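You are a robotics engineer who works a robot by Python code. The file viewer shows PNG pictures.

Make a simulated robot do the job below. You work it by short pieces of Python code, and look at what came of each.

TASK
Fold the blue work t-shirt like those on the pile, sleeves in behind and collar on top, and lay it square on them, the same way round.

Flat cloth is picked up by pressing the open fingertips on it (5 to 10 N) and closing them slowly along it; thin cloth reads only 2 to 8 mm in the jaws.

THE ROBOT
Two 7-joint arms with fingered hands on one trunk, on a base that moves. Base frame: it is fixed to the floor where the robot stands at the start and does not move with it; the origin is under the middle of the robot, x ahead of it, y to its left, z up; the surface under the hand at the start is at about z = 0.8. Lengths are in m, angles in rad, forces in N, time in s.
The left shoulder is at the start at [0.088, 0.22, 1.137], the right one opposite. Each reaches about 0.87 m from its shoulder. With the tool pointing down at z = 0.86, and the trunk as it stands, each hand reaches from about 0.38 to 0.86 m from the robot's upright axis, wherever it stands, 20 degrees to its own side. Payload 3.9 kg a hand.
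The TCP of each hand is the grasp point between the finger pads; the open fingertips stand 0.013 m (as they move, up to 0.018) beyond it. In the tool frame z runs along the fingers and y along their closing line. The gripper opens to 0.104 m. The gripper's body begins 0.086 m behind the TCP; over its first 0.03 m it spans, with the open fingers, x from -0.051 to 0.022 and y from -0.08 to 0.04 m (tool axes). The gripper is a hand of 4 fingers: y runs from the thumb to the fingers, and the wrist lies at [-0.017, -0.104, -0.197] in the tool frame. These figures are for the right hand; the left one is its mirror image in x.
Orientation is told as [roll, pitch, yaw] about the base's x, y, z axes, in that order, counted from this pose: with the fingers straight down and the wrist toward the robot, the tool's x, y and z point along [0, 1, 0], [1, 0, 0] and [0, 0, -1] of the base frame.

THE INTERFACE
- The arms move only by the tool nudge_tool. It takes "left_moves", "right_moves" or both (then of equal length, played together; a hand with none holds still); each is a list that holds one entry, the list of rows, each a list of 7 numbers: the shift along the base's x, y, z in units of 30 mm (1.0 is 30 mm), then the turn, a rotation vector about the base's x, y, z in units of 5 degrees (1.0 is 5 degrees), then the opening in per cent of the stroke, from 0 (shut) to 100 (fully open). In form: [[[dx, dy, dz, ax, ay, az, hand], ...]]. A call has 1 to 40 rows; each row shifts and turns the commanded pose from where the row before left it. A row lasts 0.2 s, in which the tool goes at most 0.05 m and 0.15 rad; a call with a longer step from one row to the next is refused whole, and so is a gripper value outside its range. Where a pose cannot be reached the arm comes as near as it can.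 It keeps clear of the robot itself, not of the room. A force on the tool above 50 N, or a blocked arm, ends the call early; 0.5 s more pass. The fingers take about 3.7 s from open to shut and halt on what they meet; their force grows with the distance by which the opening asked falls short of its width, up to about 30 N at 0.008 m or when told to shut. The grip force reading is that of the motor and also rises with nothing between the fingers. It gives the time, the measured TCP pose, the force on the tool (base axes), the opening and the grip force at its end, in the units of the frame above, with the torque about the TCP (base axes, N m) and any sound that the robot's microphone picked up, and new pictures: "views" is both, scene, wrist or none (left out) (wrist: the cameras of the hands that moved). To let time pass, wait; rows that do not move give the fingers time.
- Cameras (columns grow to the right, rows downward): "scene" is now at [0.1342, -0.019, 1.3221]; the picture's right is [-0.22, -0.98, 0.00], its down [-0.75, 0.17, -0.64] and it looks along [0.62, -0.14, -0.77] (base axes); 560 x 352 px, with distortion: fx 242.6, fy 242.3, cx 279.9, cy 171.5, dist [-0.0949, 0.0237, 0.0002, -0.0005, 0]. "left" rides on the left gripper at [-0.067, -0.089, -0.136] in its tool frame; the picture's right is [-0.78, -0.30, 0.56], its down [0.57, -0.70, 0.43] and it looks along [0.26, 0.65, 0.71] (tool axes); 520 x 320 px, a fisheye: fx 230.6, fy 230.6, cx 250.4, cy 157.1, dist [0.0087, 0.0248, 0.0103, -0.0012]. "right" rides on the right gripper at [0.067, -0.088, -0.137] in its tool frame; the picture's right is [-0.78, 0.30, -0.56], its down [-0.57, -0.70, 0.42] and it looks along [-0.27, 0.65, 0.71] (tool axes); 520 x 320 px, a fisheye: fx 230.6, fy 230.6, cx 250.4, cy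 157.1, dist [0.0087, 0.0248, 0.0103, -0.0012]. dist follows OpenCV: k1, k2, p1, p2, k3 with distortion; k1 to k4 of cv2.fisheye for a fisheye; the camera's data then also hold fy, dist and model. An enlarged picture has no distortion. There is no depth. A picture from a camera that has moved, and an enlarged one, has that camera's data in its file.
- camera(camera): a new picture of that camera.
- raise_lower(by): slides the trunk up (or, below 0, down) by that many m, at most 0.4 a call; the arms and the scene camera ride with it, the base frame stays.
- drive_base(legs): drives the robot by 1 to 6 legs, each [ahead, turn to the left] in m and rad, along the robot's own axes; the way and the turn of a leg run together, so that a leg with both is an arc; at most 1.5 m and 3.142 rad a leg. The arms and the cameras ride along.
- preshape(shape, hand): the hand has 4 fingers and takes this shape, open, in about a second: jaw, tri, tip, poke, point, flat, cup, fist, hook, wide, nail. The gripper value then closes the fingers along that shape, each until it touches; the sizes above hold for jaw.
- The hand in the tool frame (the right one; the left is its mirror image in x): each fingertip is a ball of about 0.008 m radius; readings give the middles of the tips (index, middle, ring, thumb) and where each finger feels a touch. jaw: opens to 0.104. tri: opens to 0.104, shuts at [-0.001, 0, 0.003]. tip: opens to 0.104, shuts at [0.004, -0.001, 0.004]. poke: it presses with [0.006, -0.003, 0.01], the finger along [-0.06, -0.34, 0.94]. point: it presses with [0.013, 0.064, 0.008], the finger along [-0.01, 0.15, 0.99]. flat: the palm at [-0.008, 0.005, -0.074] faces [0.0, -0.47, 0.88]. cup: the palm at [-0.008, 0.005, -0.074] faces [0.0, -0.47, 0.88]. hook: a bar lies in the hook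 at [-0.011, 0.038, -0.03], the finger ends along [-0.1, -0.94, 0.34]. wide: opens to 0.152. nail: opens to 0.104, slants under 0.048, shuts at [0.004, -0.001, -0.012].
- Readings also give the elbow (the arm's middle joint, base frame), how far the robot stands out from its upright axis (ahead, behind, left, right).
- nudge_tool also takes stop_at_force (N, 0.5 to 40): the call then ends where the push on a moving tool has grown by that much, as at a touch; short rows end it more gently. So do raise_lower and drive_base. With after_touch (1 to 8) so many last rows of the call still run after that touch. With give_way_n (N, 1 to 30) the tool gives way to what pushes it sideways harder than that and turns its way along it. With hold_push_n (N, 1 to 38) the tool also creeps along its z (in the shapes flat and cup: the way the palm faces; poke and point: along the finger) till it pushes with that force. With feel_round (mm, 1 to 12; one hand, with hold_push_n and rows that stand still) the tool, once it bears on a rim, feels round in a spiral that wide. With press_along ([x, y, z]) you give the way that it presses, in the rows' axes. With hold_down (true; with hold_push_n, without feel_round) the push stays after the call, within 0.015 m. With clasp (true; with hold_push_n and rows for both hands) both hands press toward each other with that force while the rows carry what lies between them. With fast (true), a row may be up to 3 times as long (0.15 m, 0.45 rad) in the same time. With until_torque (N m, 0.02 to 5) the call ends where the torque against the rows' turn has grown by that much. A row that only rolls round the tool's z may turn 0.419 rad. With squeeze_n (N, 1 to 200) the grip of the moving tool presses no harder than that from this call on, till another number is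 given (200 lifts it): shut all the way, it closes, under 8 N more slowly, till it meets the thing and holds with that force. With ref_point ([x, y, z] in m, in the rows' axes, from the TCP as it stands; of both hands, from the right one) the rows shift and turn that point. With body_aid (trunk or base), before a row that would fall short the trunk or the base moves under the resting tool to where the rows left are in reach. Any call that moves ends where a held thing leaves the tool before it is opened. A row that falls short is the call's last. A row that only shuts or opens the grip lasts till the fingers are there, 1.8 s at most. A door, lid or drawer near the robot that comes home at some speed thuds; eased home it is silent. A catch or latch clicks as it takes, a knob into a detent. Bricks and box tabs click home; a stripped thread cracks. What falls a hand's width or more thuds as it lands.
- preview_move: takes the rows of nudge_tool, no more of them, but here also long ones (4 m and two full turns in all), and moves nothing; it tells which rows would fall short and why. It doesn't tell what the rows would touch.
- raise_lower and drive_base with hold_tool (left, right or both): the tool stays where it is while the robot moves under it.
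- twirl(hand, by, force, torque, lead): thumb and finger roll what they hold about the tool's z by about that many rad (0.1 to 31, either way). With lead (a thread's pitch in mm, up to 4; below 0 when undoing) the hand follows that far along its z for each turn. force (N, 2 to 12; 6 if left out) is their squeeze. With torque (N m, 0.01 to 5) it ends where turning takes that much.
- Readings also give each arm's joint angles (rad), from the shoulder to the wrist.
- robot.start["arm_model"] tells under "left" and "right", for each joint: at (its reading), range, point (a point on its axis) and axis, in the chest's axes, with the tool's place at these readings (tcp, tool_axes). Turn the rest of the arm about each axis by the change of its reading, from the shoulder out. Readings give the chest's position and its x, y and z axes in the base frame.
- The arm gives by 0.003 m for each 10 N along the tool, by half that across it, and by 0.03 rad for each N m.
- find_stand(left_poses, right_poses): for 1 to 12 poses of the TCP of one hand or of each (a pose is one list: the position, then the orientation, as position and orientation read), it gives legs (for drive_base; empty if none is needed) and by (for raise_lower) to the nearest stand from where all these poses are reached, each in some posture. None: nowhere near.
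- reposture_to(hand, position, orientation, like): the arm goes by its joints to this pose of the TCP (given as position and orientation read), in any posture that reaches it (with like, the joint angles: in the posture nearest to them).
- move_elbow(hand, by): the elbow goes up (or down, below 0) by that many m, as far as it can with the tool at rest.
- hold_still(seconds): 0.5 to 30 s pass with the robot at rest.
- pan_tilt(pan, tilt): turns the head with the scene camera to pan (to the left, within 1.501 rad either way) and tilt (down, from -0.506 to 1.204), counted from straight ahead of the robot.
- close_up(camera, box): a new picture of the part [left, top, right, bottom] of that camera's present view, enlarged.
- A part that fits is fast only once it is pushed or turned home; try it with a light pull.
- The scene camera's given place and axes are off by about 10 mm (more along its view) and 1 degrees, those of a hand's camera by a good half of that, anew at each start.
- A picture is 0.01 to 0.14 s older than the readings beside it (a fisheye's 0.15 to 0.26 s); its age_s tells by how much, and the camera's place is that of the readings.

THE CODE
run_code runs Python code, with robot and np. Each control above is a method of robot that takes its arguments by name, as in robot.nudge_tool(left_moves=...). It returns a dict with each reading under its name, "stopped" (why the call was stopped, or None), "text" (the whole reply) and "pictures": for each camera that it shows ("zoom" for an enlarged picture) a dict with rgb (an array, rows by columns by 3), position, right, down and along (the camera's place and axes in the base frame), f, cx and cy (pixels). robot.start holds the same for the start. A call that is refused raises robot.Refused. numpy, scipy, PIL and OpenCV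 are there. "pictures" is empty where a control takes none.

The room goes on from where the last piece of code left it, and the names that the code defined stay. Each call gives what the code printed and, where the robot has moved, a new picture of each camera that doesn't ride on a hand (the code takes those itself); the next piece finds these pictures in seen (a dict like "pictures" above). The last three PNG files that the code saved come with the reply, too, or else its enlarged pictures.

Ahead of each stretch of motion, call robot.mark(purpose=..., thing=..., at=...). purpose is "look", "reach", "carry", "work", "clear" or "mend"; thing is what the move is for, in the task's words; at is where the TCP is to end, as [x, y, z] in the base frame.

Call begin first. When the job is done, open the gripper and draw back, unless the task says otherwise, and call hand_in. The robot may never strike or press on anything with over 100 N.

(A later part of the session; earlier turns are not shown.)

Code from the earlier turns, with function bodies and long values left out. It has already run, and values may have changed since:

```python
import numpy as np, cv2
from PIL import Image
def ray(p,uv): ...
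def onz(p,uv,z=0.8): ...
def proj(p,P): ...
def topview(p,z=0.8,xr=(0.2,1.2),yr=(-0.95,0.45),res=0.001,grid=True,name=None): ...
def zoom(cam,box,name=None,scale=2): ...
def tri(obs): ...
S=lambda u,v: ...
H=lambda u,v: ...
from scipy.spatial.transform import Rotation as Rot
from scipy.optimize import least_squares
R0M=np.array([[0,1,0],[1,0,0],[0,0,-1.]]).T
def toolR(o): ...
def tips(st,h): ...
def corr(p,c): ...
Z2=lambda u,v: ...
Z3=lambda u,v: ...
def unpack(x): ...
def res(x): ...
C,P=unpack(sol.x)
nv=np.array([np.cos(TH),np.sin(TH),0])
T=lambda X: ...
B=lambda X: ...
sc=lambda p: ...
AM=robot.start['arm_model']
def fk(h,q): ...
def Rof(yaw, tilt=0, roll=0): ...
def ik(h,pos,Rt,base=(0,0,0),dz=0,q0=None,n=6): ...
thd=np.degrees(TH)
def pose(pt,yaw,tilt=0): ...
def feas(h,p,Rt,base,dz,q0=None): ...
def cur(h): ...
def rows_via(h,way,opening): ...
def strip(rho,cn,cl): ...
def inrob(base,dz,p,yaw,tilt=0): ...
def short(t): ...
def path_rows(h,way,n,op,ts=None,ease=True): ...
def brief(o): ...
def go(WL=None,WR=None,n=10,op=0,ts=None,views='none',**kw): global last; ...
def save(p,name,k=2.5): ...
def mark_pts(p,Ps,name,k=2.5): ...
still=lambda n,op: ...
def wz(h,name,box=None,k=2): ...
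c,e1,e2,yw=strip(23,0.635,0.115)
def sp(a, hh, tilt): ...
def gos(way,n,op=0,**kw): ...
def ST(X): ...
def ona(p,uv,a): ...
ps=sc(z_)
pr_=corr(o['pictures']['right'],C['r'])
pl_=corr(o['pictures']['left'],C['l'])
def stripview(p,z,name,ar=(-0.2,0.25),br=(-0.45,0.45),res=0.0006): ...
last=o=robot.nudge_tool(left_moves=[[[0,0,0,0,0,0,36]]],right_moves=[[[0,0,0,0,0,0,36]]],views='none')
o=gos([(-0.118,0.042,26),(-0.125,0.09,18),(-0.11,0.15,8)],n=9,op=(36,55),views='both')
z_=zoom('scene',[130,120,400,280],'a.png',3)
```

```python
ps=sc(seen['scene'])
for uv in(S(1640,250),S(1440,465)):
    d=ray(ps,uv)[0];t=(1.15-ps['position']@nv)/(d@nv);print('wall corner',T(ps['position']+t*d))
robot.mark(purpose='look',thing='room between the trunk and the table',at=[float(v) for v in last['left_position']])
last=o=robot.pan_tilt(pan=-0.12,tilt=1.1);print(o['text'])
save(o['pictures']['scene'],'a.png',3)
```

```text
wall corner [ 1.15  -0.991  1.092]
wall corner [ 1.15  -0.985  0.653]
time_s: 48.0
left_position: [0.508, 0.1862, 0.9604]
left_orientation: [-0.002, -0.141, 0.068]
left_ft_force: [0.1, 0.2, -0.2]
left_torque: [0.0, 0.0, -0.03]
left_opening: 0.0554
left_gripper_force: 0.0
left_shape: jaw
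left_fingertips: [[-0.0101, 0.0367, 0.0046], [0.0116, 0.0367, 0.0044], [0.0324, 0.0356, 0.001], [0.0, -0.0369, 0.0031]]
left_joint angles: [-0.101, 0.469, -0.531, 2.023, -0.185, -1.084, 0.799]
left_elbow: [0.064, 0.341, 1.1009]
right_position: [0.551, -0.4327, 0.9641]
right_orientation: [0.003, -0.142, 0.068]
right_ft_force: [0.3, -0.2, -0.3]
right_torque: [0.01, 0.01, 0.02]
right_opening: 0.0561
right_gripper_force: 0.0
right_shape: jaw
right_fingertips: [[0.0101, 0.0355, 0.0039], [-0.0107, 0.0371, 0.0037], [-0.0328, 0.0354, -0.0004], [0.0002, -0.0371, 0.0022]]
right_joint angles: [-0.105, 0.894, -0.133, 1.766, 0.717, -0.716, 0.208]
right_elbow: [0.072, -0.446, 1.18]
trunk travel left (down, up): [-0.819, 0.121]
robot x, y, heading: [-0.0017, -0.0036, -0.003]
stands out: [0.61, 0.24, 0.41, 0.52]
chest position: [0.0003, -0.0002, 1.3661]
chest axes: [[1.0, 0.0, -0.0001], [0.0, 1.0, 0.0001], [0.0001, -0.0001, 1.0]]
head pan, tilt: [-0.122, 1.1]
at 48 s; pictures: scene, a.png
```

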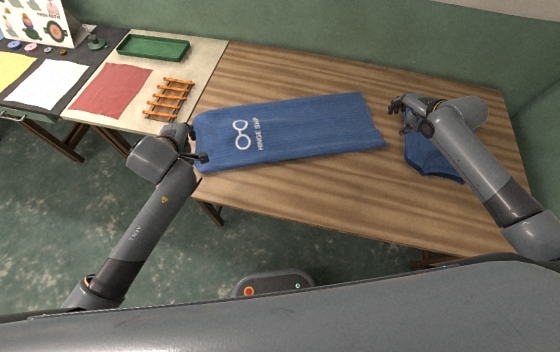

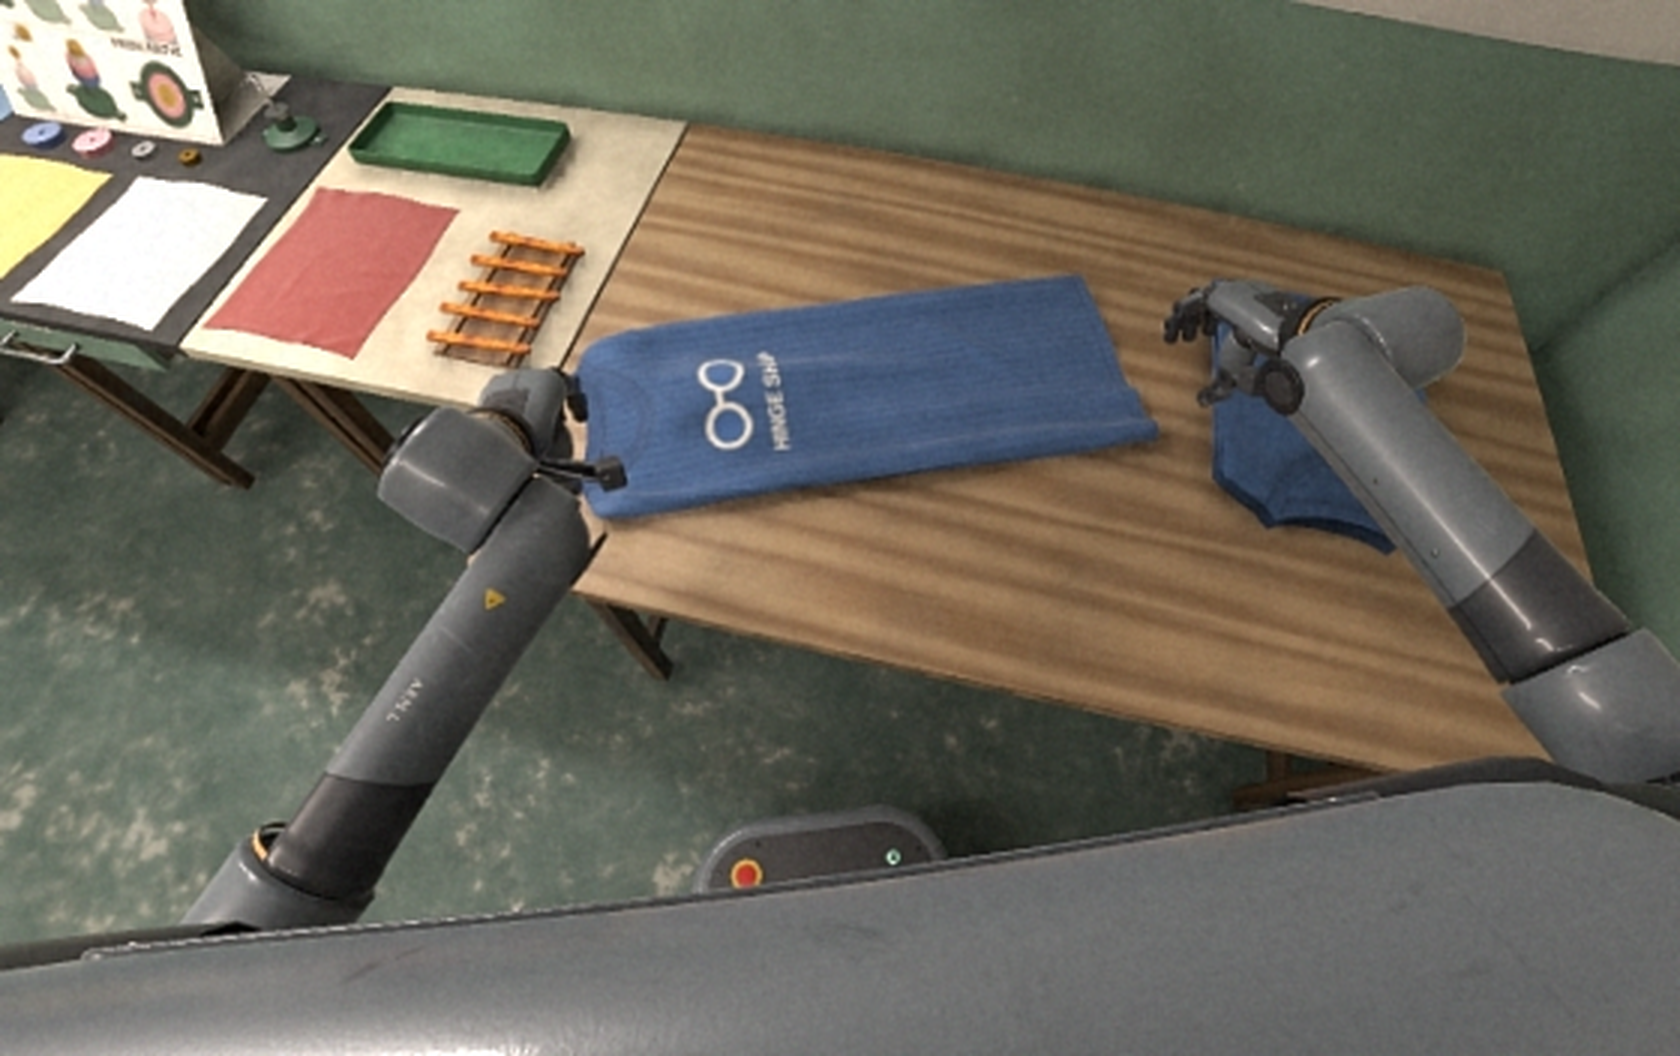

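```python
ps=sc(o['pictures']['scene']);print(ps['position'],onz(ps,[S(830,875)],0.8))
stripview(ps,0.812,'c.png')
BM=-0.012
gL=c+0.133*e1+BM*e2;gR=c-0.077*e1+BM*e2;gm=(gL+gR)/2;print(T(gL),T(gR))
def emu(base,dz,pB,yawB,tilt=0):
    # base in the table frame; pose in the base frame -> pose for the robot as it now stands
    Rb=Rot.from_euler('z',base[2],degrees=True).as_matrix()
    return (Rb.T@(T(pB)-[base[0],base[1],dz-0.24]),Rof(yawB-thd-base[2],tilt))
def pair(m,ang,half=0.105):
    d_=np.array([-np.sin(np.radians(ang)),np.cos(np.radians(ang)),0])*half
    return m+d_,m-d_
for base in((0.10,0.017,0),(0.13,0.02,0),(0.13,0.0,-10),(0.13,0.033,10),(0.15,-0.03,-5)):
    for dz in(0.1,0.17,0.24):
        W={'left':[],'right':[]}
        fwd=B([np.cos(np.radians(base[2])),np.sin(np.radians(base[2])),0]);mb=B([base[0],base[1],0])+0.52*fwd
        for m,ang in((gm+[0,0,0.92],yw-90),(gm+[0,0,0.812],yw-90),(gm+[0,0,0.95],yw-90),(gm+[0,0,1.1],yw-80),((gm+mb)/2+[0,0,1.2],yw-55),(mb+[0,0,1.25],thd+base[2])):
            a,b=pair(m,ang);W['left'].append(emu(base,dz,a,ang));W['right'].append(emu(base,dz,b,ang))
        oo=robot.preview_move(left_moves=rows_via('left',W['left'],0),right_moves=rows_via('right',W['right'],0))
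        import re
        print(base,dz,re.sub(r'; (another|the last pose|no clear|with body_aid)[^)]*','',short(oo['text'].replace('\n',' \n'))))
```

```text
[ 0.127 -0.014  1.533] [[ 0.13  -0.013  0.8  ]]
[0.762 0.156 0.   ] [0.569 0.074 0.   ]
(0.1, 0.017, 0) 0.1 every row is in reach 
(0.1, 0.017, 0) 0.17 every row is in reach 
(0.1, 0.017, 0) 0.24 left hand would fall short: row 2 (row 2: the arm is stretched; short by 0.03 m and 0.0 rad) 
(0.13, 0.02, 0) 0.1 every row is in reach 
(0.13, 0.02, 0) 0.17 every row is in reach 
(0.13, 0.02, 0) 0.24 right hand would fall short: row 1 (row 1: the arm would meet the robot's body; short by 0.016 m and 0.035 rad) 
(0.13, 0.0, -10) 0.1 every row is in reach 
(0.13, 0.0, -10) 0.17 right hand would fall short: row 1, 2, 3, 4, 5, 6 (row 1: the arm would meet the robot's body; short by 0.112 m and 0.192 rad) 
(0.13, 0.0, -10) 0.24 right hand would fall short: row 1, 2, 3 (row 1: the arm would meet the robot's body; short by 0.023 m and 0.035 rad) 
(0.13, 0.033, 10) 0.1 right hand would fall short: row 1, 2, 3, 4 (row 1: joint 6, 7 at its end (1 is at the shoulder); short by 0.016 m and 0.052 rad) 
(0.13, 0.033, 10) 0.17 right hand would fall short: row 3, 4 (row 3: joint 6, 7 at its end (1 is at the shoulder); short by 0.024 m and 0.0 rad) 
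(0.13, 0.033, 10) 0.24 left hand would fall short: row 2 (row 2: the arm is stretched; short by 0.047 m and 0.0 rad) 
(0.15, -0.03, -5) 0.1 every row is in reach 
(0.15, -0.03, -5) 0.17 right hand would fall short: row 1, 2, 3, 4, 5, 6 (row 1: the arm would meet the robot's body; short by 0.118 m and 0.227 rad) 
(0.15, -0.03, -5) 0.24 right hand would fall short: row 1, 2, 3, 4, 5, 6 (row 1: the arm would meet the robot's body; short by 0.043 m and 0.087 rad)
at 48 s; pictures: scene, c.png
```

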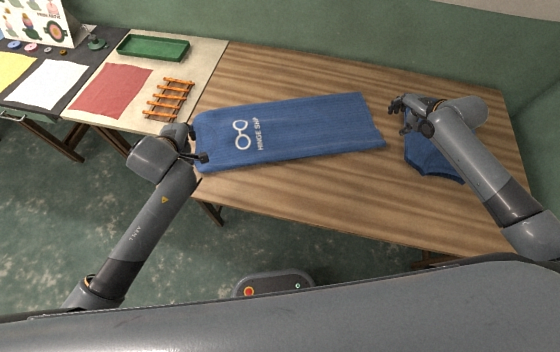

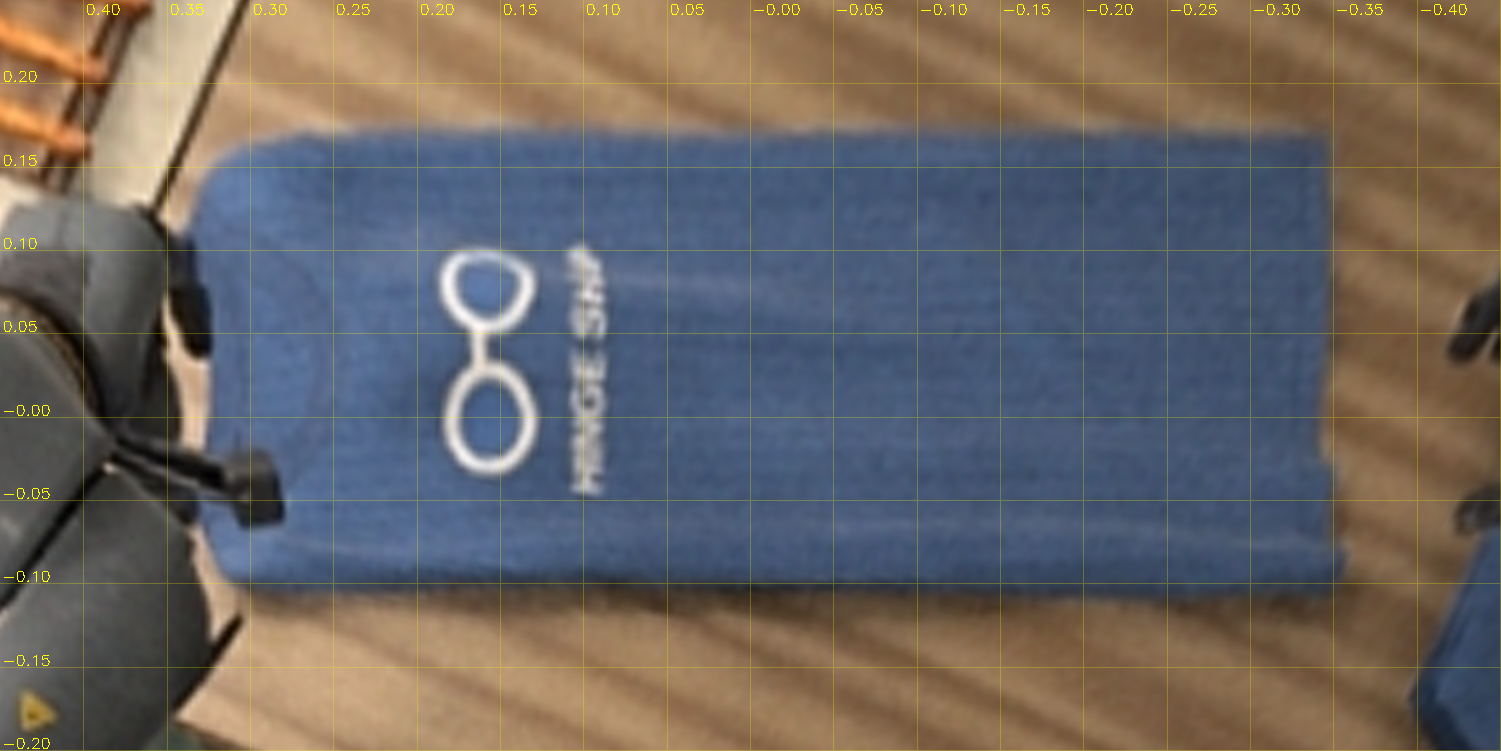

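```python
robot.mark(purpose='reach',thing='blue work t-shirt, middle of both long edges',at=[float(v) for v in gL+[0,0,0.812]])
last=o=robot.drive_base(legs=[[0.11,-0.333]]);print(o['text'])
z_=zoom('scene',[130,40,430,210],'a.png',3);stripview(sc(z_),0.812,'c.png')
bx=o['robot x, y, heading'];print(T([bx[0],bx[1],0]),np.degrees(bx[2])-thd)
WL=[(gL+[0,0,0.985],Rof(yw-90,1))];WR=[(gR+[0,0,0.985],Rof(yw-90,1))]
print(robot.preview_move(left_moves=path_rows('left',WL,16,(55,68)),right_moves=path_rows('right',WR,16,(55,68)))['text'])
```

```text
time_s: 50.1
left_position: [0.6496, -0.0066, 0.9603]
left_orientation: [-0.002, -0.141, -0.264]
left_ft_force: [0.2, 0.3, -0.1]
left_torque: [-0.02, 0.0, -0.04]
left_opening: 0.0558
left_gripper_force: 0.0
left_shape: jaw
left_fingertips: [[-0.0101, 0.0367, 0.0046], [0.0116, 0.0367, 0.0044], [0.0324, 0.0356, 0.001], [0.0, -0.0369, 0.0031]]
left_joint angles: [-0.096, 0.483, -0.538, 2.025, -0.18, -1.084, 0.813]
left_elbow: [0.2821, 0.2862, 1.102]
right_position: [0.4881, -0.6059, 0.9642]
right_orientation: [0.004, -0.141, -0.263]
right_ft_force: [0.1, -0.1, -0.1]
right_torque: [0.0, 0.0, -0.01]
right_opening: 0.0561
right_gripper_force: 0.0
right_shape: jaw
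right_fingertips: [[0.0101, 0.0355, 0.0039], [-0.0107, 0.0371, 0.0037], [-0.0328, 0.0354, -0.0004], [0.0002, -0.0371, 0.0022]]
right_joint angles: [-0.106, 0.895, -0.131, 1.768, 0.719, -0.716, 0.208]
right_elbow: [0.0311, -0.4628, 1.18]
trunk travel left (down, up): [-0.819, 0.121]
robot x, y, heading: [0.1101, -0.0177, -0.334]
stands out: [0.61, 0.24, 0.42, 0.52]
chest position: [0.108, -0.0176, 1.3658]
chest axes: [[0.9458, -0.3248, 0.0], [0.3248, 0.9458, 0.0], [0.0, 0.0, 1.0]]
head pan, tilt: [-0.122, 1.1]
[0.11  0.019 0.   ] -0.022323073385326353
right hand would fall short: row 14, 15, 16 (row 14: the arm would meet the robot's body; short by 0.03 m and 0.07 rad; the last pose is in reach with the trunk moved by -0.05 m; with body_aid the robot looks for a place from which the rows are in reach)
left fingertips at the last pose, as now bent (base frame): [[0.764, -0.139, 0.982], [0.785, -0.137, 0.982], [0.806, -0.136, 0.985], [0.769, -0.065, 0.981]]
right fingertips at the last pose, as now bent (base frame): [[0.574, -0.152, 0.982], [0.553, -0.154, 0.982], [0.531, -0.155, 0.986], [0.559, -0.08, 0.982]]
at 50 s; pictures: scene, a.png, c.png
```

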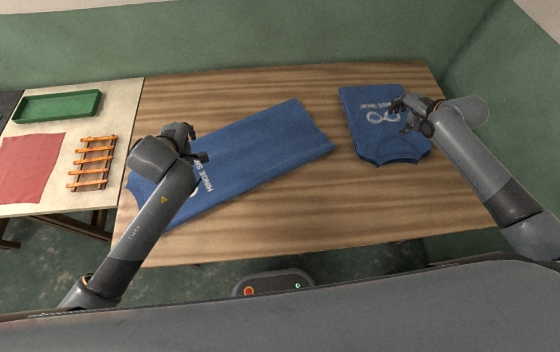

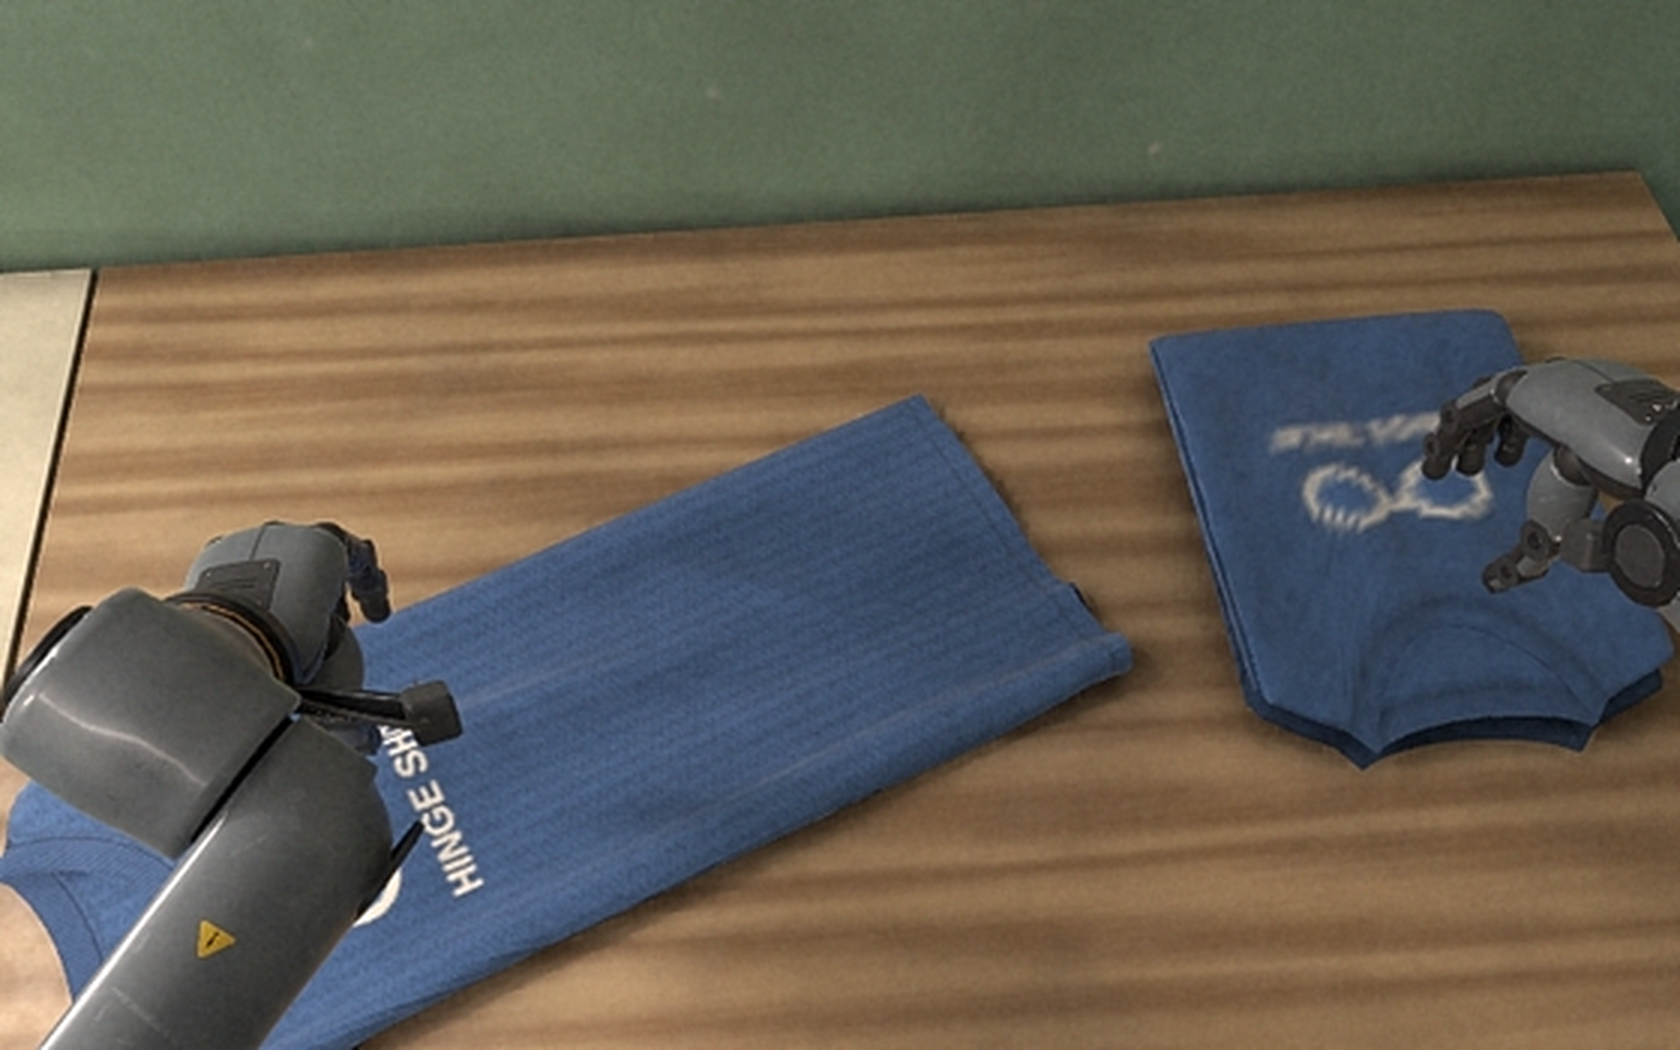

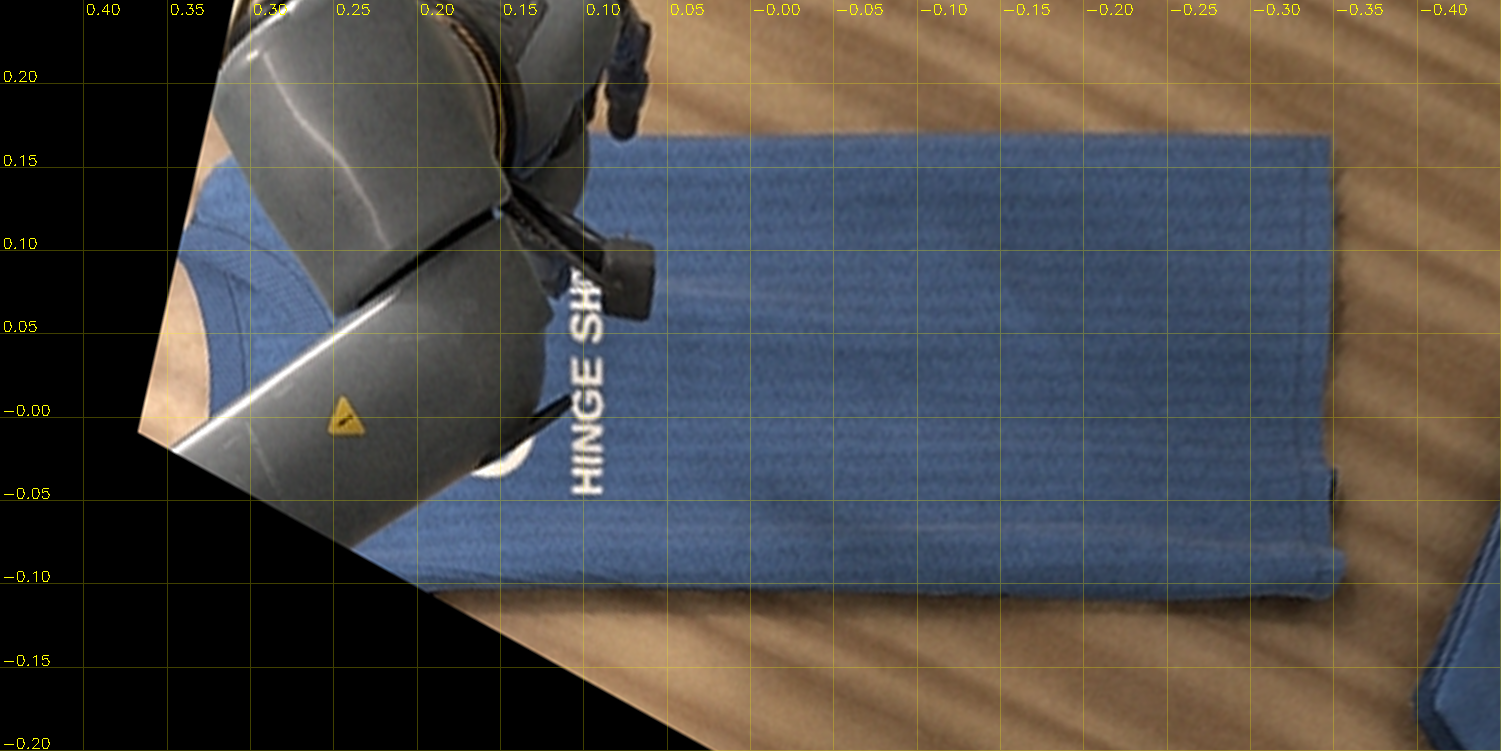

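```python
def clean(t): return re.sub(r'; (another|no clear|with body_aid)[^)]*','',' | '.join(l for l in t.split('\n') if 'fingertips' not in l))
mb=np.array([bx[0],bx[1],0])+0.52*nv
for D in(0.08,0.12,0.16,0.2):
  for mode in('hold','half'):
    W={'left':[],'right':[]};up=np.array([0,0,D])
    for h,g in(('left',gL),('right',gR)):
        p,Rm=cur(h)
        if mode=='hold': W[h].append((p+up,Rm))
        else:
            q_=(p+g)/2;q_[2]=0.93+D;W[h].append((q_,Rof(-50,4)))
    for m,ang in((gm+[0,0,0.88],yw-90),(gm+[0,0,0.812],yw-90),(gm+[0,0,0.95],yw-90),(gm+[0,0,1.1],yw-85),((gm+mb)/2+[0,0,1.2],yw-55),(mb+[0,0,1.25],thd)):
        a,b=pair(m+up,ang);W['left'].append((a,Rof(ang)));W['right'].append((b,Rof(ang)))
    print(D,mode,clean(robot.preview_move(left_moves=rows_via('left',W['left'],60),right_moves=rows_via('right',W['right'],60))['text']))
```

```text
0.08 hold every row is in reach
0.08 half every row is in reach
0.12 hold every row is in reach
0.12 half every row is in reach
0.16 hold every row is in reach
0.16 half every row is in reach
0.2 hold every row is in reach
0.2 half every row is in reach
at 50 s; pictures: scene
```

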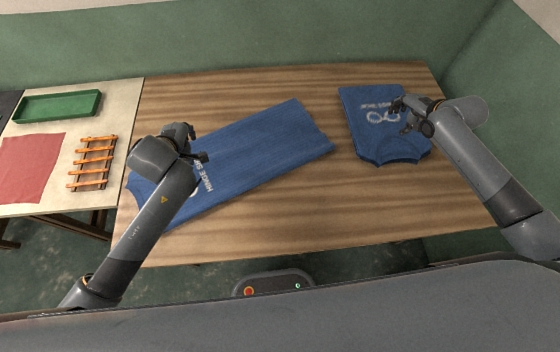

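```python
last=robot.raise_lower(by=-0.15,hold_tool='both');brief(last)
pl,pr=cur('left')[0],cur('right')[0]
def mid(p,g,z): q_=p+(g-p)*0.6;q_[2]=z;return q_
WL=[(mid(pl,gL,0.93),Rof(-58,4)),(gL+[0,0,0.862],Rof(yw-90,1))];WR=[(mid(pr,gR,0.935),Rof(-58,4)),(gR+[0,0,0.866],Rof(yw-90,1))]
ts=[0,0.6,1]
pv=robot.preview_move(left_moves=path_rows('left',WL,18,(55,68),ts),right_moves=path_rows('right',WR,18,(55,68),ts))['text'];print(pv)
if pv.startswith('every'):
    o=go(WL,WR,n=18,op=(55,68),ts=ts,views='both');print(o['text'])
    for h,c_ in(('left','l'),('right','r')):
        tp=tips(o,h);print(ST(tp));tp[:,2]=0.81
        mark_pts(corr(o['pictures'][h],C[c_]),tp,h+'.png')
    save(o['pictures']['scene'],'a.png',3)
```

```text
t 52.9 stopped None
left pos [ 0.65  -0.007  0.961] T [0.616 0.206 0.961] ori [ -0.1  -8.1 -14.9] F [0.4, 0.0, -0.2] open 0.0558 gf 0.1
right pos [ 0.487 -0.607  0.965] T [ 0.659 -0.414  0.965] ori [  0.3  -8.2 -15.1] F [0.3, -0.1, 0.3] open 0.0561 gf 0.0
right hand would fall short: row 14, 15, 16, 17, 18 (row 14: the arm would meet the robot's body; short by 0.033 m and 0.07 rad; the last pose is in reach with the trunk moved by 0.05 m; with body_aid the robot looks for a place from which the rows are in reach)
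left fingertips at the last pose, as now bent (base frame): [[0.763, -0.139, 0.858], [0.784, -0.137, 0.858], [0.806, -0.136, 0.861], [0.768, -0.065, 0.858]]
right fingertips at the last pose, as now bent (base frame): [[0.575, -0.151, 0.863], [0.554, -0.152, 0.863], [0.532, -0.154, 0.867], [0.56, -0.079, 0.862]]
at 53 s; pictures: scene
```

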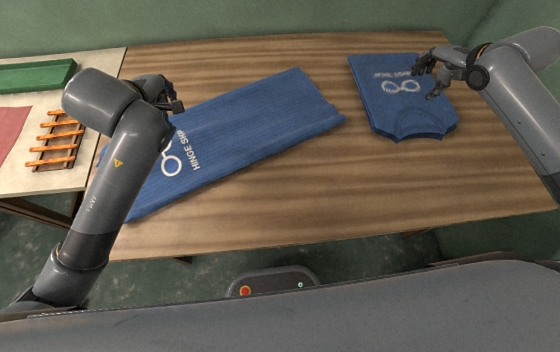

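```python
print(last['right_joint angles'],last['right_elbow'])
def test(WL,WR,n,ts,sk):
    a=path_rows('left',WL,n,60,ts)[0];b=path_rows('right',WR,n,60,ts)[0]
    ex=[[0,0,-0.9,0,0,0,60]]*2+[[0,0,1.2,0,0,0,60]]*6
    return clean(robot.preview_move(left_moves=[a+ex],right_moves=[b+ex])['text'])
for sk in(0,6,12):
  for ym,zm,fr in((-58,0.935,0.6),(-75,0.935,0.6),(-30,0.935,0.6),(-40,1.0,0.8),(-80,0.88,0.5),(-15,0.9,0.7)):
    q_=pr+(gR-pr)*fr;q_[2]=zm
    WR=[(q_,Rof(ym,4)),(gR+[0,0,0.866],Rof(yw-90+sk,1))]
    print(sk,ym,zm,fr,test(WL,WR,22,ts,sk)[:230])
```

```text
[-0.113, 1.098, 0.101, 2.014, 0.927, -0.986, 0.298] [0.0221, -0.4979, 1.0838]
0 -58 0.935 0.6 every row is in reach
0 -75 0.935 0.6 every row is in reach
0 -30 0.935 0.6 every row is in reach
0 -40 1.0 0.8 every row is in reach
0 -80 0.88 0.5 every row is in reach
0 -15 0.9 0.7 every row is in reach
6 -58 0.935 0.6 every row is in reach
6 -75 0.935 0.6 every row is in reach
6 -30 0.935 0.6 every row is in reach
6 -40 1.0 0.8 every row is in reach
6 -80 0.88 0.5 every row is in reach
6 -15 0.9 0.7 every row is in reach
12 -58 0.935 0.6 every row is in reach
12 -75 0.935 0.6 every row is in reach
12 -30 0.935 0.6 every row is in reach
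12 -40 1.0 0.8 every row is in reach
12 -80 0.88 0.5 every row is in reach
12 -15 0.9 0.7 every row is in reach
at 53 s; pictures: scene
```

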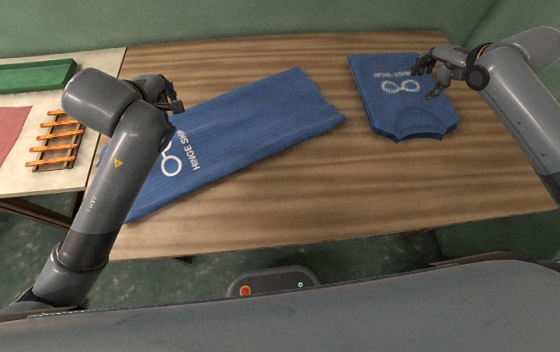

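```python
for n in(18,22):
  for ym,zm,fr in((-58,0.935,0.6),(-40,0.96,0.7),(-75,0.935,0.6)):
    for ze in(0.866,0.85,0.9):
      for sk in (0,5):
        q_=pr+(gR-pr)*fr;q_[2]=zm
        WR=[(q_,Rof(ym,4)),(gR+[0,0,ze],Rof(yw-90+sk,1))];WL=[(mid(pl,gL,0.93),Rof(-58,4)),(gL+[0,0,ze-0.004],Rof(yw-90,1))]
        print(n,ym,ze,sk,clean(robot.preview_move(left_moves=path_rows('left',WL,n,(55,68),ts),right_moves=path_rows('right',WR,n,(55,68),ts))['text'])[:150])
```

```text
18 -58 0.866 0 right hand would fall short: row 14, 15, 16, 17, 18 (row 14: the arm would meet the robot's body; short by 0.033 m and 0.07 rad; the last pose is in r
18 -58 0.866 5 right hand would fall short: row 14, 15, 16, 17, 18 (row 14: the arm would meet the robot's body; short by 0.022 m and 0.035 rad; the last pose is in 
18 -58 0.85 0 right hand would fall short: row 14, 15, 16, 17, 18 (row 14: the arm would meet the robot's body; short by 0.029 m and 0.07 rad; the last pose is in r
18 -58 0.85 5 right hand would fall short: row 14, 15, 16, 17, 18 (row 14: the arm would meet the robot's body; short by 0.015 m and 0.035 rad; the last pose is in 
18 -58 0.9 0 right hand would fall short: row 13, 14, 15, 16, 17, 18 (row 13: the arm would meet the robot's body; short by 0.004 m and 0.017 rad; the last pose is
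18 -58 0.9 5 right hand would fall short: row 14, 15, 16, 17, 18 (row 14: the arm would meet the robot's body; short by 0.031 m and 0.07 rad; the last pose is in r
18 -40 0.866 0 right hand would fall short: row 14, 15, 16, 17, 18 (row 14: the arm would meet the robot's body; short by 0.031 m and 0.14 rad; the last pose is in r
18 -40 0.866 5 right hand would fall short: row 14, 15, 16, 17, 18 (row 14: the arm would meet the robot's body; short by 0.022 m and 0.087 rad; the last pose is in 
18 -40 0.85 0 right hand would fall short: row 14, 15, 16, 17, 18 (row 14: the arm would meet the robot's body; short by 0.029 m and 0.122 rad; the last pose is in 
18 -40 0.85 5 right hand would fall short: row 14, 15, 16, 17, 18 (row 14: the arm would meet the robot's body; short by 0.018 m and 0.07 rad; the last pose is in r
18 -40 0.9 0 right hand would fall short: row 13, 14, 15, 16, 17, 18 (row 13: the arm would meet the robot's body; short by 0.006 m and 0.035 rad; the last pose is
18 -40 0.9 5 right hand would fall short: row 14, 15, 16, 17, 18 (row 14: the arm would meet the robot's body; short by 0.027 m and 0.122 rad; the last pose is in 
18 -75 0.866 0 right hand would fall short: row 12, 13, 14, 15, 16, 17, 18 (row 12: the arm would meet the robot's body; short by 0.023 m and 0.017 rad; the last pos
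18 -75 0.866 5 right hand would fall short: row 12, 13, 14, 15, 16, 17, 18 (row 12: the arm would meet the robot's body; short by 0.019 m and 0.017 rad; the last pos
18 -75 0.85 0 right hand would fall short: row 12, 13, 14, 15, 16, 17, 18 (row 12: the arm would meet the robot's body; short by 0.022 m and 0.017 rad; the last pos
18 -75 0.85 5 right hand would fall short: row 12, 13, 14, 15, 16, 17, 18 (row 12: the arm would meet the robot's body; short by 0.017 m and 0.017 rad; the last pos
18 -75 0.9 0 right hand would fall short: row 12, 13, 14, 15, 16, 17, 18 (row 12: the arm would meet the robot's body; short by 0.024 m and 0.017 rad; the last pos
18 -75 0.9 5 right hand would fall short: row 12, 13, 14, 15, 16, 17, 18 (row 12: the arm would meet the robot's body; short by 0.021 m and 0.017 rad; the last pos
22 -58 0.866 0 right hand would fall short: row 17, 18, 19, 20, 21, 22 (row 17: the arm would meet the robot's body; short by 0.022 m and 0.052 rad; the last pose is
22 -58 0.866 5 right hand would fall short: row 17, 18, 19, 20, 21, 22 (row 17: the arm would meet the robot's body; short by 0.012 m and 0.017 rad; the last pose is
22 -58 0.85 0 right hand would fall short: row 17, 18, 19, 20, 21, 22 (row 17: the arm would meet the robot's body; short by 0.018 m and 0.035 rad; the last pose is
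22 -58 0.85 5 right hand would fall short: row 17, 18, 19, 20, 21, 22 (row 17: the arm would meet the robot's body; short by 0.006 m and 0.017 rad; the last pose is
22 -58 0.9 0 right hand would fall short: row 17, 18, 19, 20, 21, 22 (row 17: the arm would meet the robot's body; short by 0.027 m and 0.07 rad; the last pose is 
22 -58 0.9 5 right hand would fall short: row 17, 18, 19, 20, 21, 22 (row 17: the arm would meet the robot's body; short by 0.021 m and 0.035 rad; the last pose is
22 -40 0.866 0 right hand would fall short: row 17, 18, 19, 20, 21, 22 (row 17: the arm would meet the robot's body; short by 0.023 m and 0.105 rad; the last pose is
22 -40 0.866 5 right hand would fall short: row 17, 18, 19, 20, 21, 22 (row 17: the arm would meet the robot's body; short by 0.015 m and 0.052 rad; the last pose is
22 -40 0.85 0 right hand would fall short: row 17, 18, 19, 20, 21, 22 (row 17: the arm would meet the robot's body; short by 0.02 m and 0.087 rad; the last pose is 
22 -40 0.85 5 right hand would fall short: row 17, 18, 19, 20, 21, 22 (row 17: the arm would meet the robot's body; short by 0.01 m and 0.035 rad; the last pose is 
22 -40 0.9 0 right hand would fall short: row 16, 17, 18, 19, 20, 21, 22 (row 16: the arm would meet the robot's body; short by 0.004 m and 0.017 rad; the last pos
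22 -40 0.9 5 right hand would fall short: row 17, 18, 19, 20, 21, 22 (row 17: the arm would meet the robot's body; short by 0.02 m and 0.087 rad; the last pose is 
22 -75 0.866 0 right hand would fall short: row 15, 16, 17, 18, 19, 20, 21, 22 (row 15: the arm would meet the robot's body; short by 0.026 m and 0.017 rad; the last
22 -75 0.866 5 right hand would fall short: row 15, 16, 17, 18, 19, 20, 21, 22 (row 15: the arm would meet the robot's body; short by 0.023 m and 0.017 rad; the last
22 -75 0.85 0 right hand would fall short: row 15, 16, 17, 18, 19, 20, 21, 22 (row 15: the arm would meet the robot's body; short by 0.026 m and 0.017 rad; the last
22 -75 0.85 5 right hand would fall short: row 15, 16, 17, 18, 19, 20, 21, 22 (row 15: the arm would meet the robot's body; short by 0.022 m and 0.017 rad; the last
22 -75 0.9 0 right hand would fall short: row 15, 16, 17, 18, 19, 20, 21, 22 (row 15: the arm would meet the robot's body; short by 0.026 m and 0.035 rad; the last
22 -75 0.9 5 right hand would fall short: row 15, 16, 17, 18, 19, 20, 21, 22 (row 15: the arm would meet the robot's body; short by 0.024 m and 0.017 rad; the last
at 53 s; pictures: scene
```

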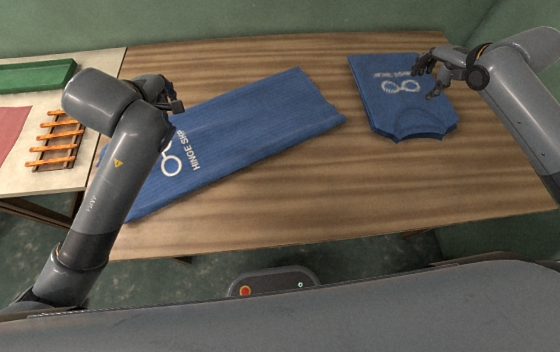

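```python
def family(h,pos,Rt,base,dz,N=25):
    Rb=Rot.from_euler('z',base[2],degrees=True).as_matrix()
    p=Rb.T@(np.array(pos)-[base[0],base[1],1.1264+dz]);Rl=Rb.T@Rt
    rg=np.array(AM[h]['range']);out=[]
    for q3 in np.linspace(0,-2.5,11):
        def f(x):
            q=np.insert(x,2,q3);a,b,_=fk(h,q);return np.r_[(a-p)*100,Rot.from_matrix(b@Rl.T).as_rotvec()*30]
        s=[0.4-0.7*q3,0.2,1.4,-0.6-q3,-1.7,2.5] if not out else np.delete(out[-1],2)
        o_=least_squares(f,s,max_nfev=40);q=np.insert(o_.x,2,q3);out.append(q)
        print('  ',q,'err %.2f'%np.linalg.norm(o_.fun),'margin %.2f'%np.min(np.minimum(q-rg[:,0],rg[:,1]-q)),fk(h,q)[2][3])
bb=(bx[0],bx[1],np.degrees(bx[2]))
for z,sk in((0.812,0),(0.95,0),(1.15,0),(0.812,12)):
    print(z,sk);family('right',gR+[0,0,z],Rof(yw-90+sk),bb,0.09)
```

```text
0.812 0
   [-0.219 -1.175  0.     1.125 -1.975 -1.268  1.771] err 0.00 margin -0.77 [ 0.088  0.042 -0.117]
   [-0.073 -0.906 -0.25   1.121 -1.551 -1.498  1.73 ] err 0.00 margin -0.50 [ 0.09   0.009 -0.174]
   [ 0.092 -0.641 -0.5    1.152 -1.13  -1.732  1.778] err 0.00 margin -0.24 [ 0.112 -0.038 -0.22 ]
   [ 0.274 -0.39  -0.75   1.217 -0.69  -1.939  1.919] err 0.00 margin 0.01 [ 0.153 -0.09  -0.246]
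   [ 0.485 -0.159 -1.     1.318 -0.203 -2.084  2.161] err 0.00 margin -0.08 [ 0.209 -0.141 -0.245]
   [ 0.746  0.039 -1.25   1.438  0.327 -2.113  2.481] err 0.00 margin -0.11 [ 0.275 -0.181 -0.209]
   [ 1.053  0.16  -1.5    1.529  0.806 -1.987  2.763] err 0.00 margin 0.02 [ 0.334 -0.194 -0.142]
   [ 1.373  0.177 -1.75   1.572  1.181 -1.755  2.931] err 0.00 margin 0.07 [ 0.367 -0.174 -0.061]
   [ 1.697  0.084 -2.     1.58   1.518 -1.459  2.998] err 0.00 margin 0.00 [ 0.366 -0.125  0.018]
   [ 2.04  -0.149 -2.25   1.552  1.941 -1.109  2.938] err 0.00 margin 0.06 [ 0.32  -0.046  0.077]
   [ 2.406 -0.581 -2.5    1.42   2.723 -0.827  2.551] err 0.00 margin -0.18 [0.216 0.044 0.07 ]
0.95 0
   [ 0.043 -1.289  0.     1.222 -1.935 -1.536  1.554] err 2.19 margin -0.89 [ 0.1    0.055 -0.079]
   [ 0.002 -1.121 -0.25   1.255 -1.711 -1.657  1.512] err 1.43 margin -0.72 [ 0.099  0.041 -0.119]
   [-0.233 -1.09  -0.5    1.318 -1.694 -1.64   1.5  ] err 0.00 margin -0.69 [ 0.082  0.039 -0.125]
   [-0.63  -1.194 -0.75   1.298 -1.839 -1.533  1.522] err 0.00 margin -0.79 [ 0.074  0.051 -0.096]
   [-0.934 -1.224 -1.     1.287 -1.887 -1.492  1.535] err 0.00 margin -0.82 [ 0.072  0.055 -0.083]
   [-1.218 -1.237 -1.25   1.28  -1.913 -1.466  1.544] err 0.00 margin -0.84 [ 0.071  0.057 -0.075]
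   [-1.496 -1.241 -1.5    1.278 -1.931 -1.443  1.552] err 0.00 margin -0.84 [ 0.071  0.059 -0.068]
   [-1.773 -1.238 -1.75   1.282 -1.948 -1.421  1.56 ] err 0.00 margin -0.84 [ 0.07   0.062 -0.061]
   [-2.056 -1.225 -2.     1.292 -1.973 -1.395  1.569] err 0.00 margin -0.90 [ 0.07   0.064 -0.053]
   [-2.358 -1.196 -2.25   1.309 -2.019 -1.357  1.584] err 0.00 margin -1.21 [ 0.07   0.068 -0.04 ]
   [-2.739 -1.101 -2.5    1.346 -2.158 -1.266  1.63 ] err 0.00 margin -1.59 [ 0.072  0.075 -0.011]
1.15 0
   [ 0.931 -0.929  0.     1.347 -1.437 -2.207  1.215] err 0.00 margin -0.53 [ 0.182  0.03  -0.105]
   [ 0.963 -0.685 -0.25   1.37  -1.082 -2.417  1.297] err 0.00 margin -0.41 [ 0.229 -0.005 -0.125]
   [ 1.055 -0.41  -0.5    1.452 -0.526 -2.638  1.573] err 0.00 margin -0.63 [ 0.283 -0.054 -0.126]
   [ 1.24  -0.038 -0.75   1.686  0.637 -2.77   2.404] err 0.00 margin -0.76 [ 0.348 -0.129 -0.083]
   [ 1.568  0.316 -1.     1.782  1.441 -2.462  2.834] err 0.00 margin -0.46 [ 0.38  -0.193  0.028]
   [ 1.849  0.46  -1.25   1.791  1.703 -2.178  2.834] err 0.00 margin -0.17 [ 0.366 -0.206  0.115]
   [ 2.12   0.505 -1.5    1.786  1.897 -1.931  2.773] err 0.00 margin 0.08 [ 0.333 -0.197  0.185]
   [ 2.39   0.469 -1.75   1.768  2.094 -1.703  2.671] err 0.00 margin 0.30 [ 0.286 -0.17   0.239]
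   [ 2.659  0.343 -2.     1.73   2.342 -1.488  2.512] err 0.00 margin 0.31 [ 0.225 -0.123  0.273]
   [ 2.922  0.105 -2.25   1.66   2.701 -1.313  2.255] err 0.00 margin 0.05 [ 0.153 -0.056  0.272]
   [ 3.145 -0.233 -2.5    1.552  3.18  -1.266  1.906] err 0.00 margin -0.32 [0.093 0.015 0.221]
0.812 12
   [-0.371 -1.265  0.     1.158 -2.144 -1.067  1.632] err 1.42 margin -0.86 [ 0.09   0.05  -0.096]
   [-0.419 -1.114 -0.25   1.189 -1.9   -1.163  1.566] err 0.55 margin -0.71 [ 0.072  0.038 -0.127]
   [-0.82  -1.209 -0.5    1.206 -2.066 -1.057  1.601] err 0.00 margin -0.81 [ 0.07   0.049 -0.1  ]
   [-1.136 -1.251 -0.75   1.195 -2.142 -1.016  1.628] err 0.00 margin -0.85 [ 0.073  0.053 -0.087]
   [-1.418 -1.267 -1.     1.185 -2.173 -0.995  1.643] err 0.00 margin -0.87 [ 0.076  0.055 -0.08 ]
   [-1.688 -1.274 -1.25   1.18  -2.19  -0.98   1.654] err 0.00 margin -0.87 [ 0.077  0.056 -0.076]
   [-1.954 -1.275 -1.5    1.179 -2.201 -0.967  1.664] err 0.00 margin -0.87 [ 0.079  0.057 -0.071]
   [-2.22  -1.272 -1.75   1.184 -2.212 -0.954  1.673] err 0.00 margin -1.07 [ 0.08   0.059 -0.067]
   [-2.492 -1.263 -2.     1.195 -2.23  -0.938  1.685] err 0.00 margin -1.34 [ 0.082  0.061 -0.062]
   [-2.779 -1.241 -2.25   1.214 -2.27  -0.913  1.704] err 0.00 margin -1.63 [ 0.085  0.063 -0.054]
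   [-3.125 -1.176 -2.5    1.253 -2.393 -0.855  1.757] err 0.00 margin -1.97 [ 0.093  0.069 -0.037]
at 53 s; pictures: none, as the robot has not moved
```

```python
SK=6
def ikq3(h,pos,Rt,base,dz,q3,s):
    Rb=Rot.from_euler('z',base[2],degrees=True).as_matrix()
    p=Rb.T@(np.array(pos)-[base[0],base[1],1.1264+dz]);Rl=Rb.T@Rt
    def f(x):
        q=np.insert(x,2,q3);a,b,_=fk(h,q);return np.r_[(a-p)*100,Rot.from_matrix(b@Rl.T).as_rotvec()*30]
    o_=least_squares(f,np.delete(s,2));return np.insert(o_.x,2,q3),np.linalg.norm(o_.fun)
s=np.array([1.4,0.2,-1.7,1.6,1.2,-1.7,2.9])
for z in(0.812,0.88,1.0):
    for q3 in(-1.5,-1.7,-1.9): print(z,*ikq3('right',gR+[0,0,z],Rof(yw-90+SK,1),bb,0.09,q3,s))
qt,_=ikq3('right',gR+[0,0,0.885],Rof(yw-90+SK,1),bb,0.09,-1.7,s)
q0=np.array(last['right_joint angles'])
for u in np.linspace(0,1,9):
    a,b,pt=fk('right',q0+(qt-q0)*u);print(a+[0.11,0.019,1.2164],pt[3]+[0.11,0.019,1.2164],b[:,2])
print(T(gL),clean(robot.preview_move(left_moves=path_rows('left',[(gL+[0,0,0.88],Rof(yw-90,1))],14,(55,66)))['text']))
```

```text
0.812 [ 1.017  0.169 -1.5    1.556  0.703 -1.99   2.66 ] 1.3845230989975848e-14
0.812 [ 1.279  0.196 -1.7    1.6    1.018 -1.821  2.826] 3.8665616666969654e-14
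0.812 [ 1.545  0.151 -1.9    1.619  1.291 -1.6    2.927] 3.489135806878678e-14
0.88 [ 1.23   0.255 -1.5    1.724  0.964 -2.031  2.764] 2.1487378474318162e-11
0.88 [ 1.513  0.27  -1.7    1.75   1.252 -1.805  2.886] 3.2573136082441086e-14
0.88 [ 1.797  0.21  -1.9    1.755  1.505 -1.546  2.936] 2.7817392250009494e-14
1.0 [ 1.665  0.392 -1.5    1.878  1.434 -1.963  2.849] 4.221382174252879e-11
1.0 [ 1.937  0.385 -1.7    1.879  1.643 -1.715  2.857] 4.116583114953338e-14
1.0 [ 2.214  0.306 -1.9    1.866  1.862 -1.457  2.811] 1.428023151604121e-10
[ 0.66  -0.414  0.967] [ 0.184 -0.463  1.086] [ 0.142  0.015 -0.99 ]
[ 0.677 -0.304  0.934] [ 0.232 -0.443  1.06 ] [-0.007  0.32  -0.947]
[ 0.68  -0.186  0.921] [ 0.285 -0.417  1.046] [-0.169  0.52  -0.837]
[ 0.665 -0.075  0.92 ] [ 0.338 -0.384  1.047] [-0.319  0.604 -0.73 ]
[0.634 0.018 0.92 ] [ 0.389 -0.346  1.061] [-0.43   0.596 -0.679]
[0.594 0.081 0.912] [ 0.431 -0.303  1.087] [-0.477  0.521 -0.708]
[0.562 0.109 0.897] [ 0.463 -0.258  1.122] [-0.436  0.392 -0.81 ]
[0.551 0.104 0.883] [ 0.482 -0.213  1.165] [-0.279  0.209 -0.937]
[0.569 0.074 0.885] [ 0.488 -0.168  1.21 ] [ 0.008 -0.015 -1.   ]
[0.762 0.156 0.   ] every row is in reach
at 53 s; pictures: scene
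```

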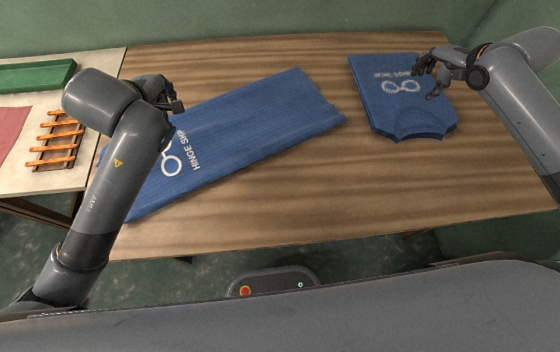

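```python
o=go([(gL+[0,0,0.865],Rof(yw-90,1))],None,n=14,op=(55,68))
ori=list(Rot.from_matrix(Rof(yw-90+SK,1)@R0M.T).as_euler('xyz'))
last=o=robot.reposture_to(hand='right',position=[float(v) for v in gR+[0,0,0.88]],orientation=[float(v) for v in ori],like=[float(v) for v in qt]);print(o['text'])
for h,c_ in(('left','l'),('right','r')):
    tp=tips(o,h);print(ST(tp));tp[:,2]=0.81
    p=robot.camera(camera=h)['pictures'][h];mark_pts(corr(p,C[c_]),tp,h+'.png')
    stripview(corr(p,C[c_]),0.812,h+'_top.png')
Image.fromarray(np.vstack([np.array(Image.open(h+'_top.png')) for h in('left','right')])).save('c.png')
for h in('left','right'): Image.open(h+'.png').save(h+'.png')
```

```text
t 56.5 stopped None
left pos [ 0.771 -0.101  0.864] T [0.762 0.157 0.864] ori [  0.   -1.2 -86.3] F [0.1, 0.3, 0.1] open 0.069 gf 0.0
right pos [ 0.487 -0.607  0.964] T [ 0.659 -0.414  0.964] ori [  0.3  -8.2 -15.1] F [0.0, -0.2, 0.0] open 0.0561 gf 0.0
time_s: 60.0
left_position: [0.7715, -0.1015, 0.8643]
left_orientation: [0.0, -0.021, -1.506]
left_ft_force: [0.0, 0.2, 0.4]
left_torque: [0.0, 0.0, 0.01]
left_opening: 0.069
left_gripper_force: 0.1
left_shape: jaw
left_fingertips: [[-0.0112, 0.0434, 0.0041], [0.0107, 0.0427, 0.0042], [0.0329, 0.0426, 0.0009], [-0.0001, -0.0438, 0.0033]]
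left_joint angles: [0.703, 0.545, -0.485, 1.337, 1.22, -1.232, -0.73]
left_elbow: [0.489, 0.205, 1.0451]
right_position: [0.5618, -0.1165, 0.8795]
right_orientation: [0.003, -0.016, -1.396]
right_ft_force: [0.2, 0.1, 0.1]
right_torque: [-0.01, 0.01, -0.02]
right_opening: 0.0561
right_gripper_force: 0.1
right_shape: jaw
right_fingertips: [[0.0101, 0.0355, 0.0039], [-0.0107, 0.0371, 0.0037], [-0.0328, 0.0354, -0.0004], [0.0002, -0.0371, 0.0022]]
right_joint angles: [1.534, 0.274, -1.712, 1.752, 1.267, -1.787, 2.89]
right_elbow: [0.405, -0.317, 1.2091]
trunk travel left (down, up): [-0.669, 0.271]
robot x, y, heading: [0.1101, -0.0177, -0.334]
stands out: [0.72, 0.24, 0.41, 0.29]
chest position: [0.1086, -0.0177, 1.2146]
chest axes: [[0.9455, -0.3256, -0.0003], [0.3256, 0.9455, -0.0001], [0.0003, 0.0, 1.0]]
head pan, tilt: [-0.122, 1.101]
[[ 0.122 -0.055  0.861]
 [ 0.144 -0.054  0.861]
 [ 0.166 -0.054  0.864]
 [ 0.133  0.032  0.86 ]]
[[-0.063 -0.046  0.876]
 [-0.084 -0.05   0.876]
 [-0.106 -0.051  0.88 ]
 [-0.081  0.025  0.877]]
at 60 s; pictures: scene, c.png, left.png, right.png
```

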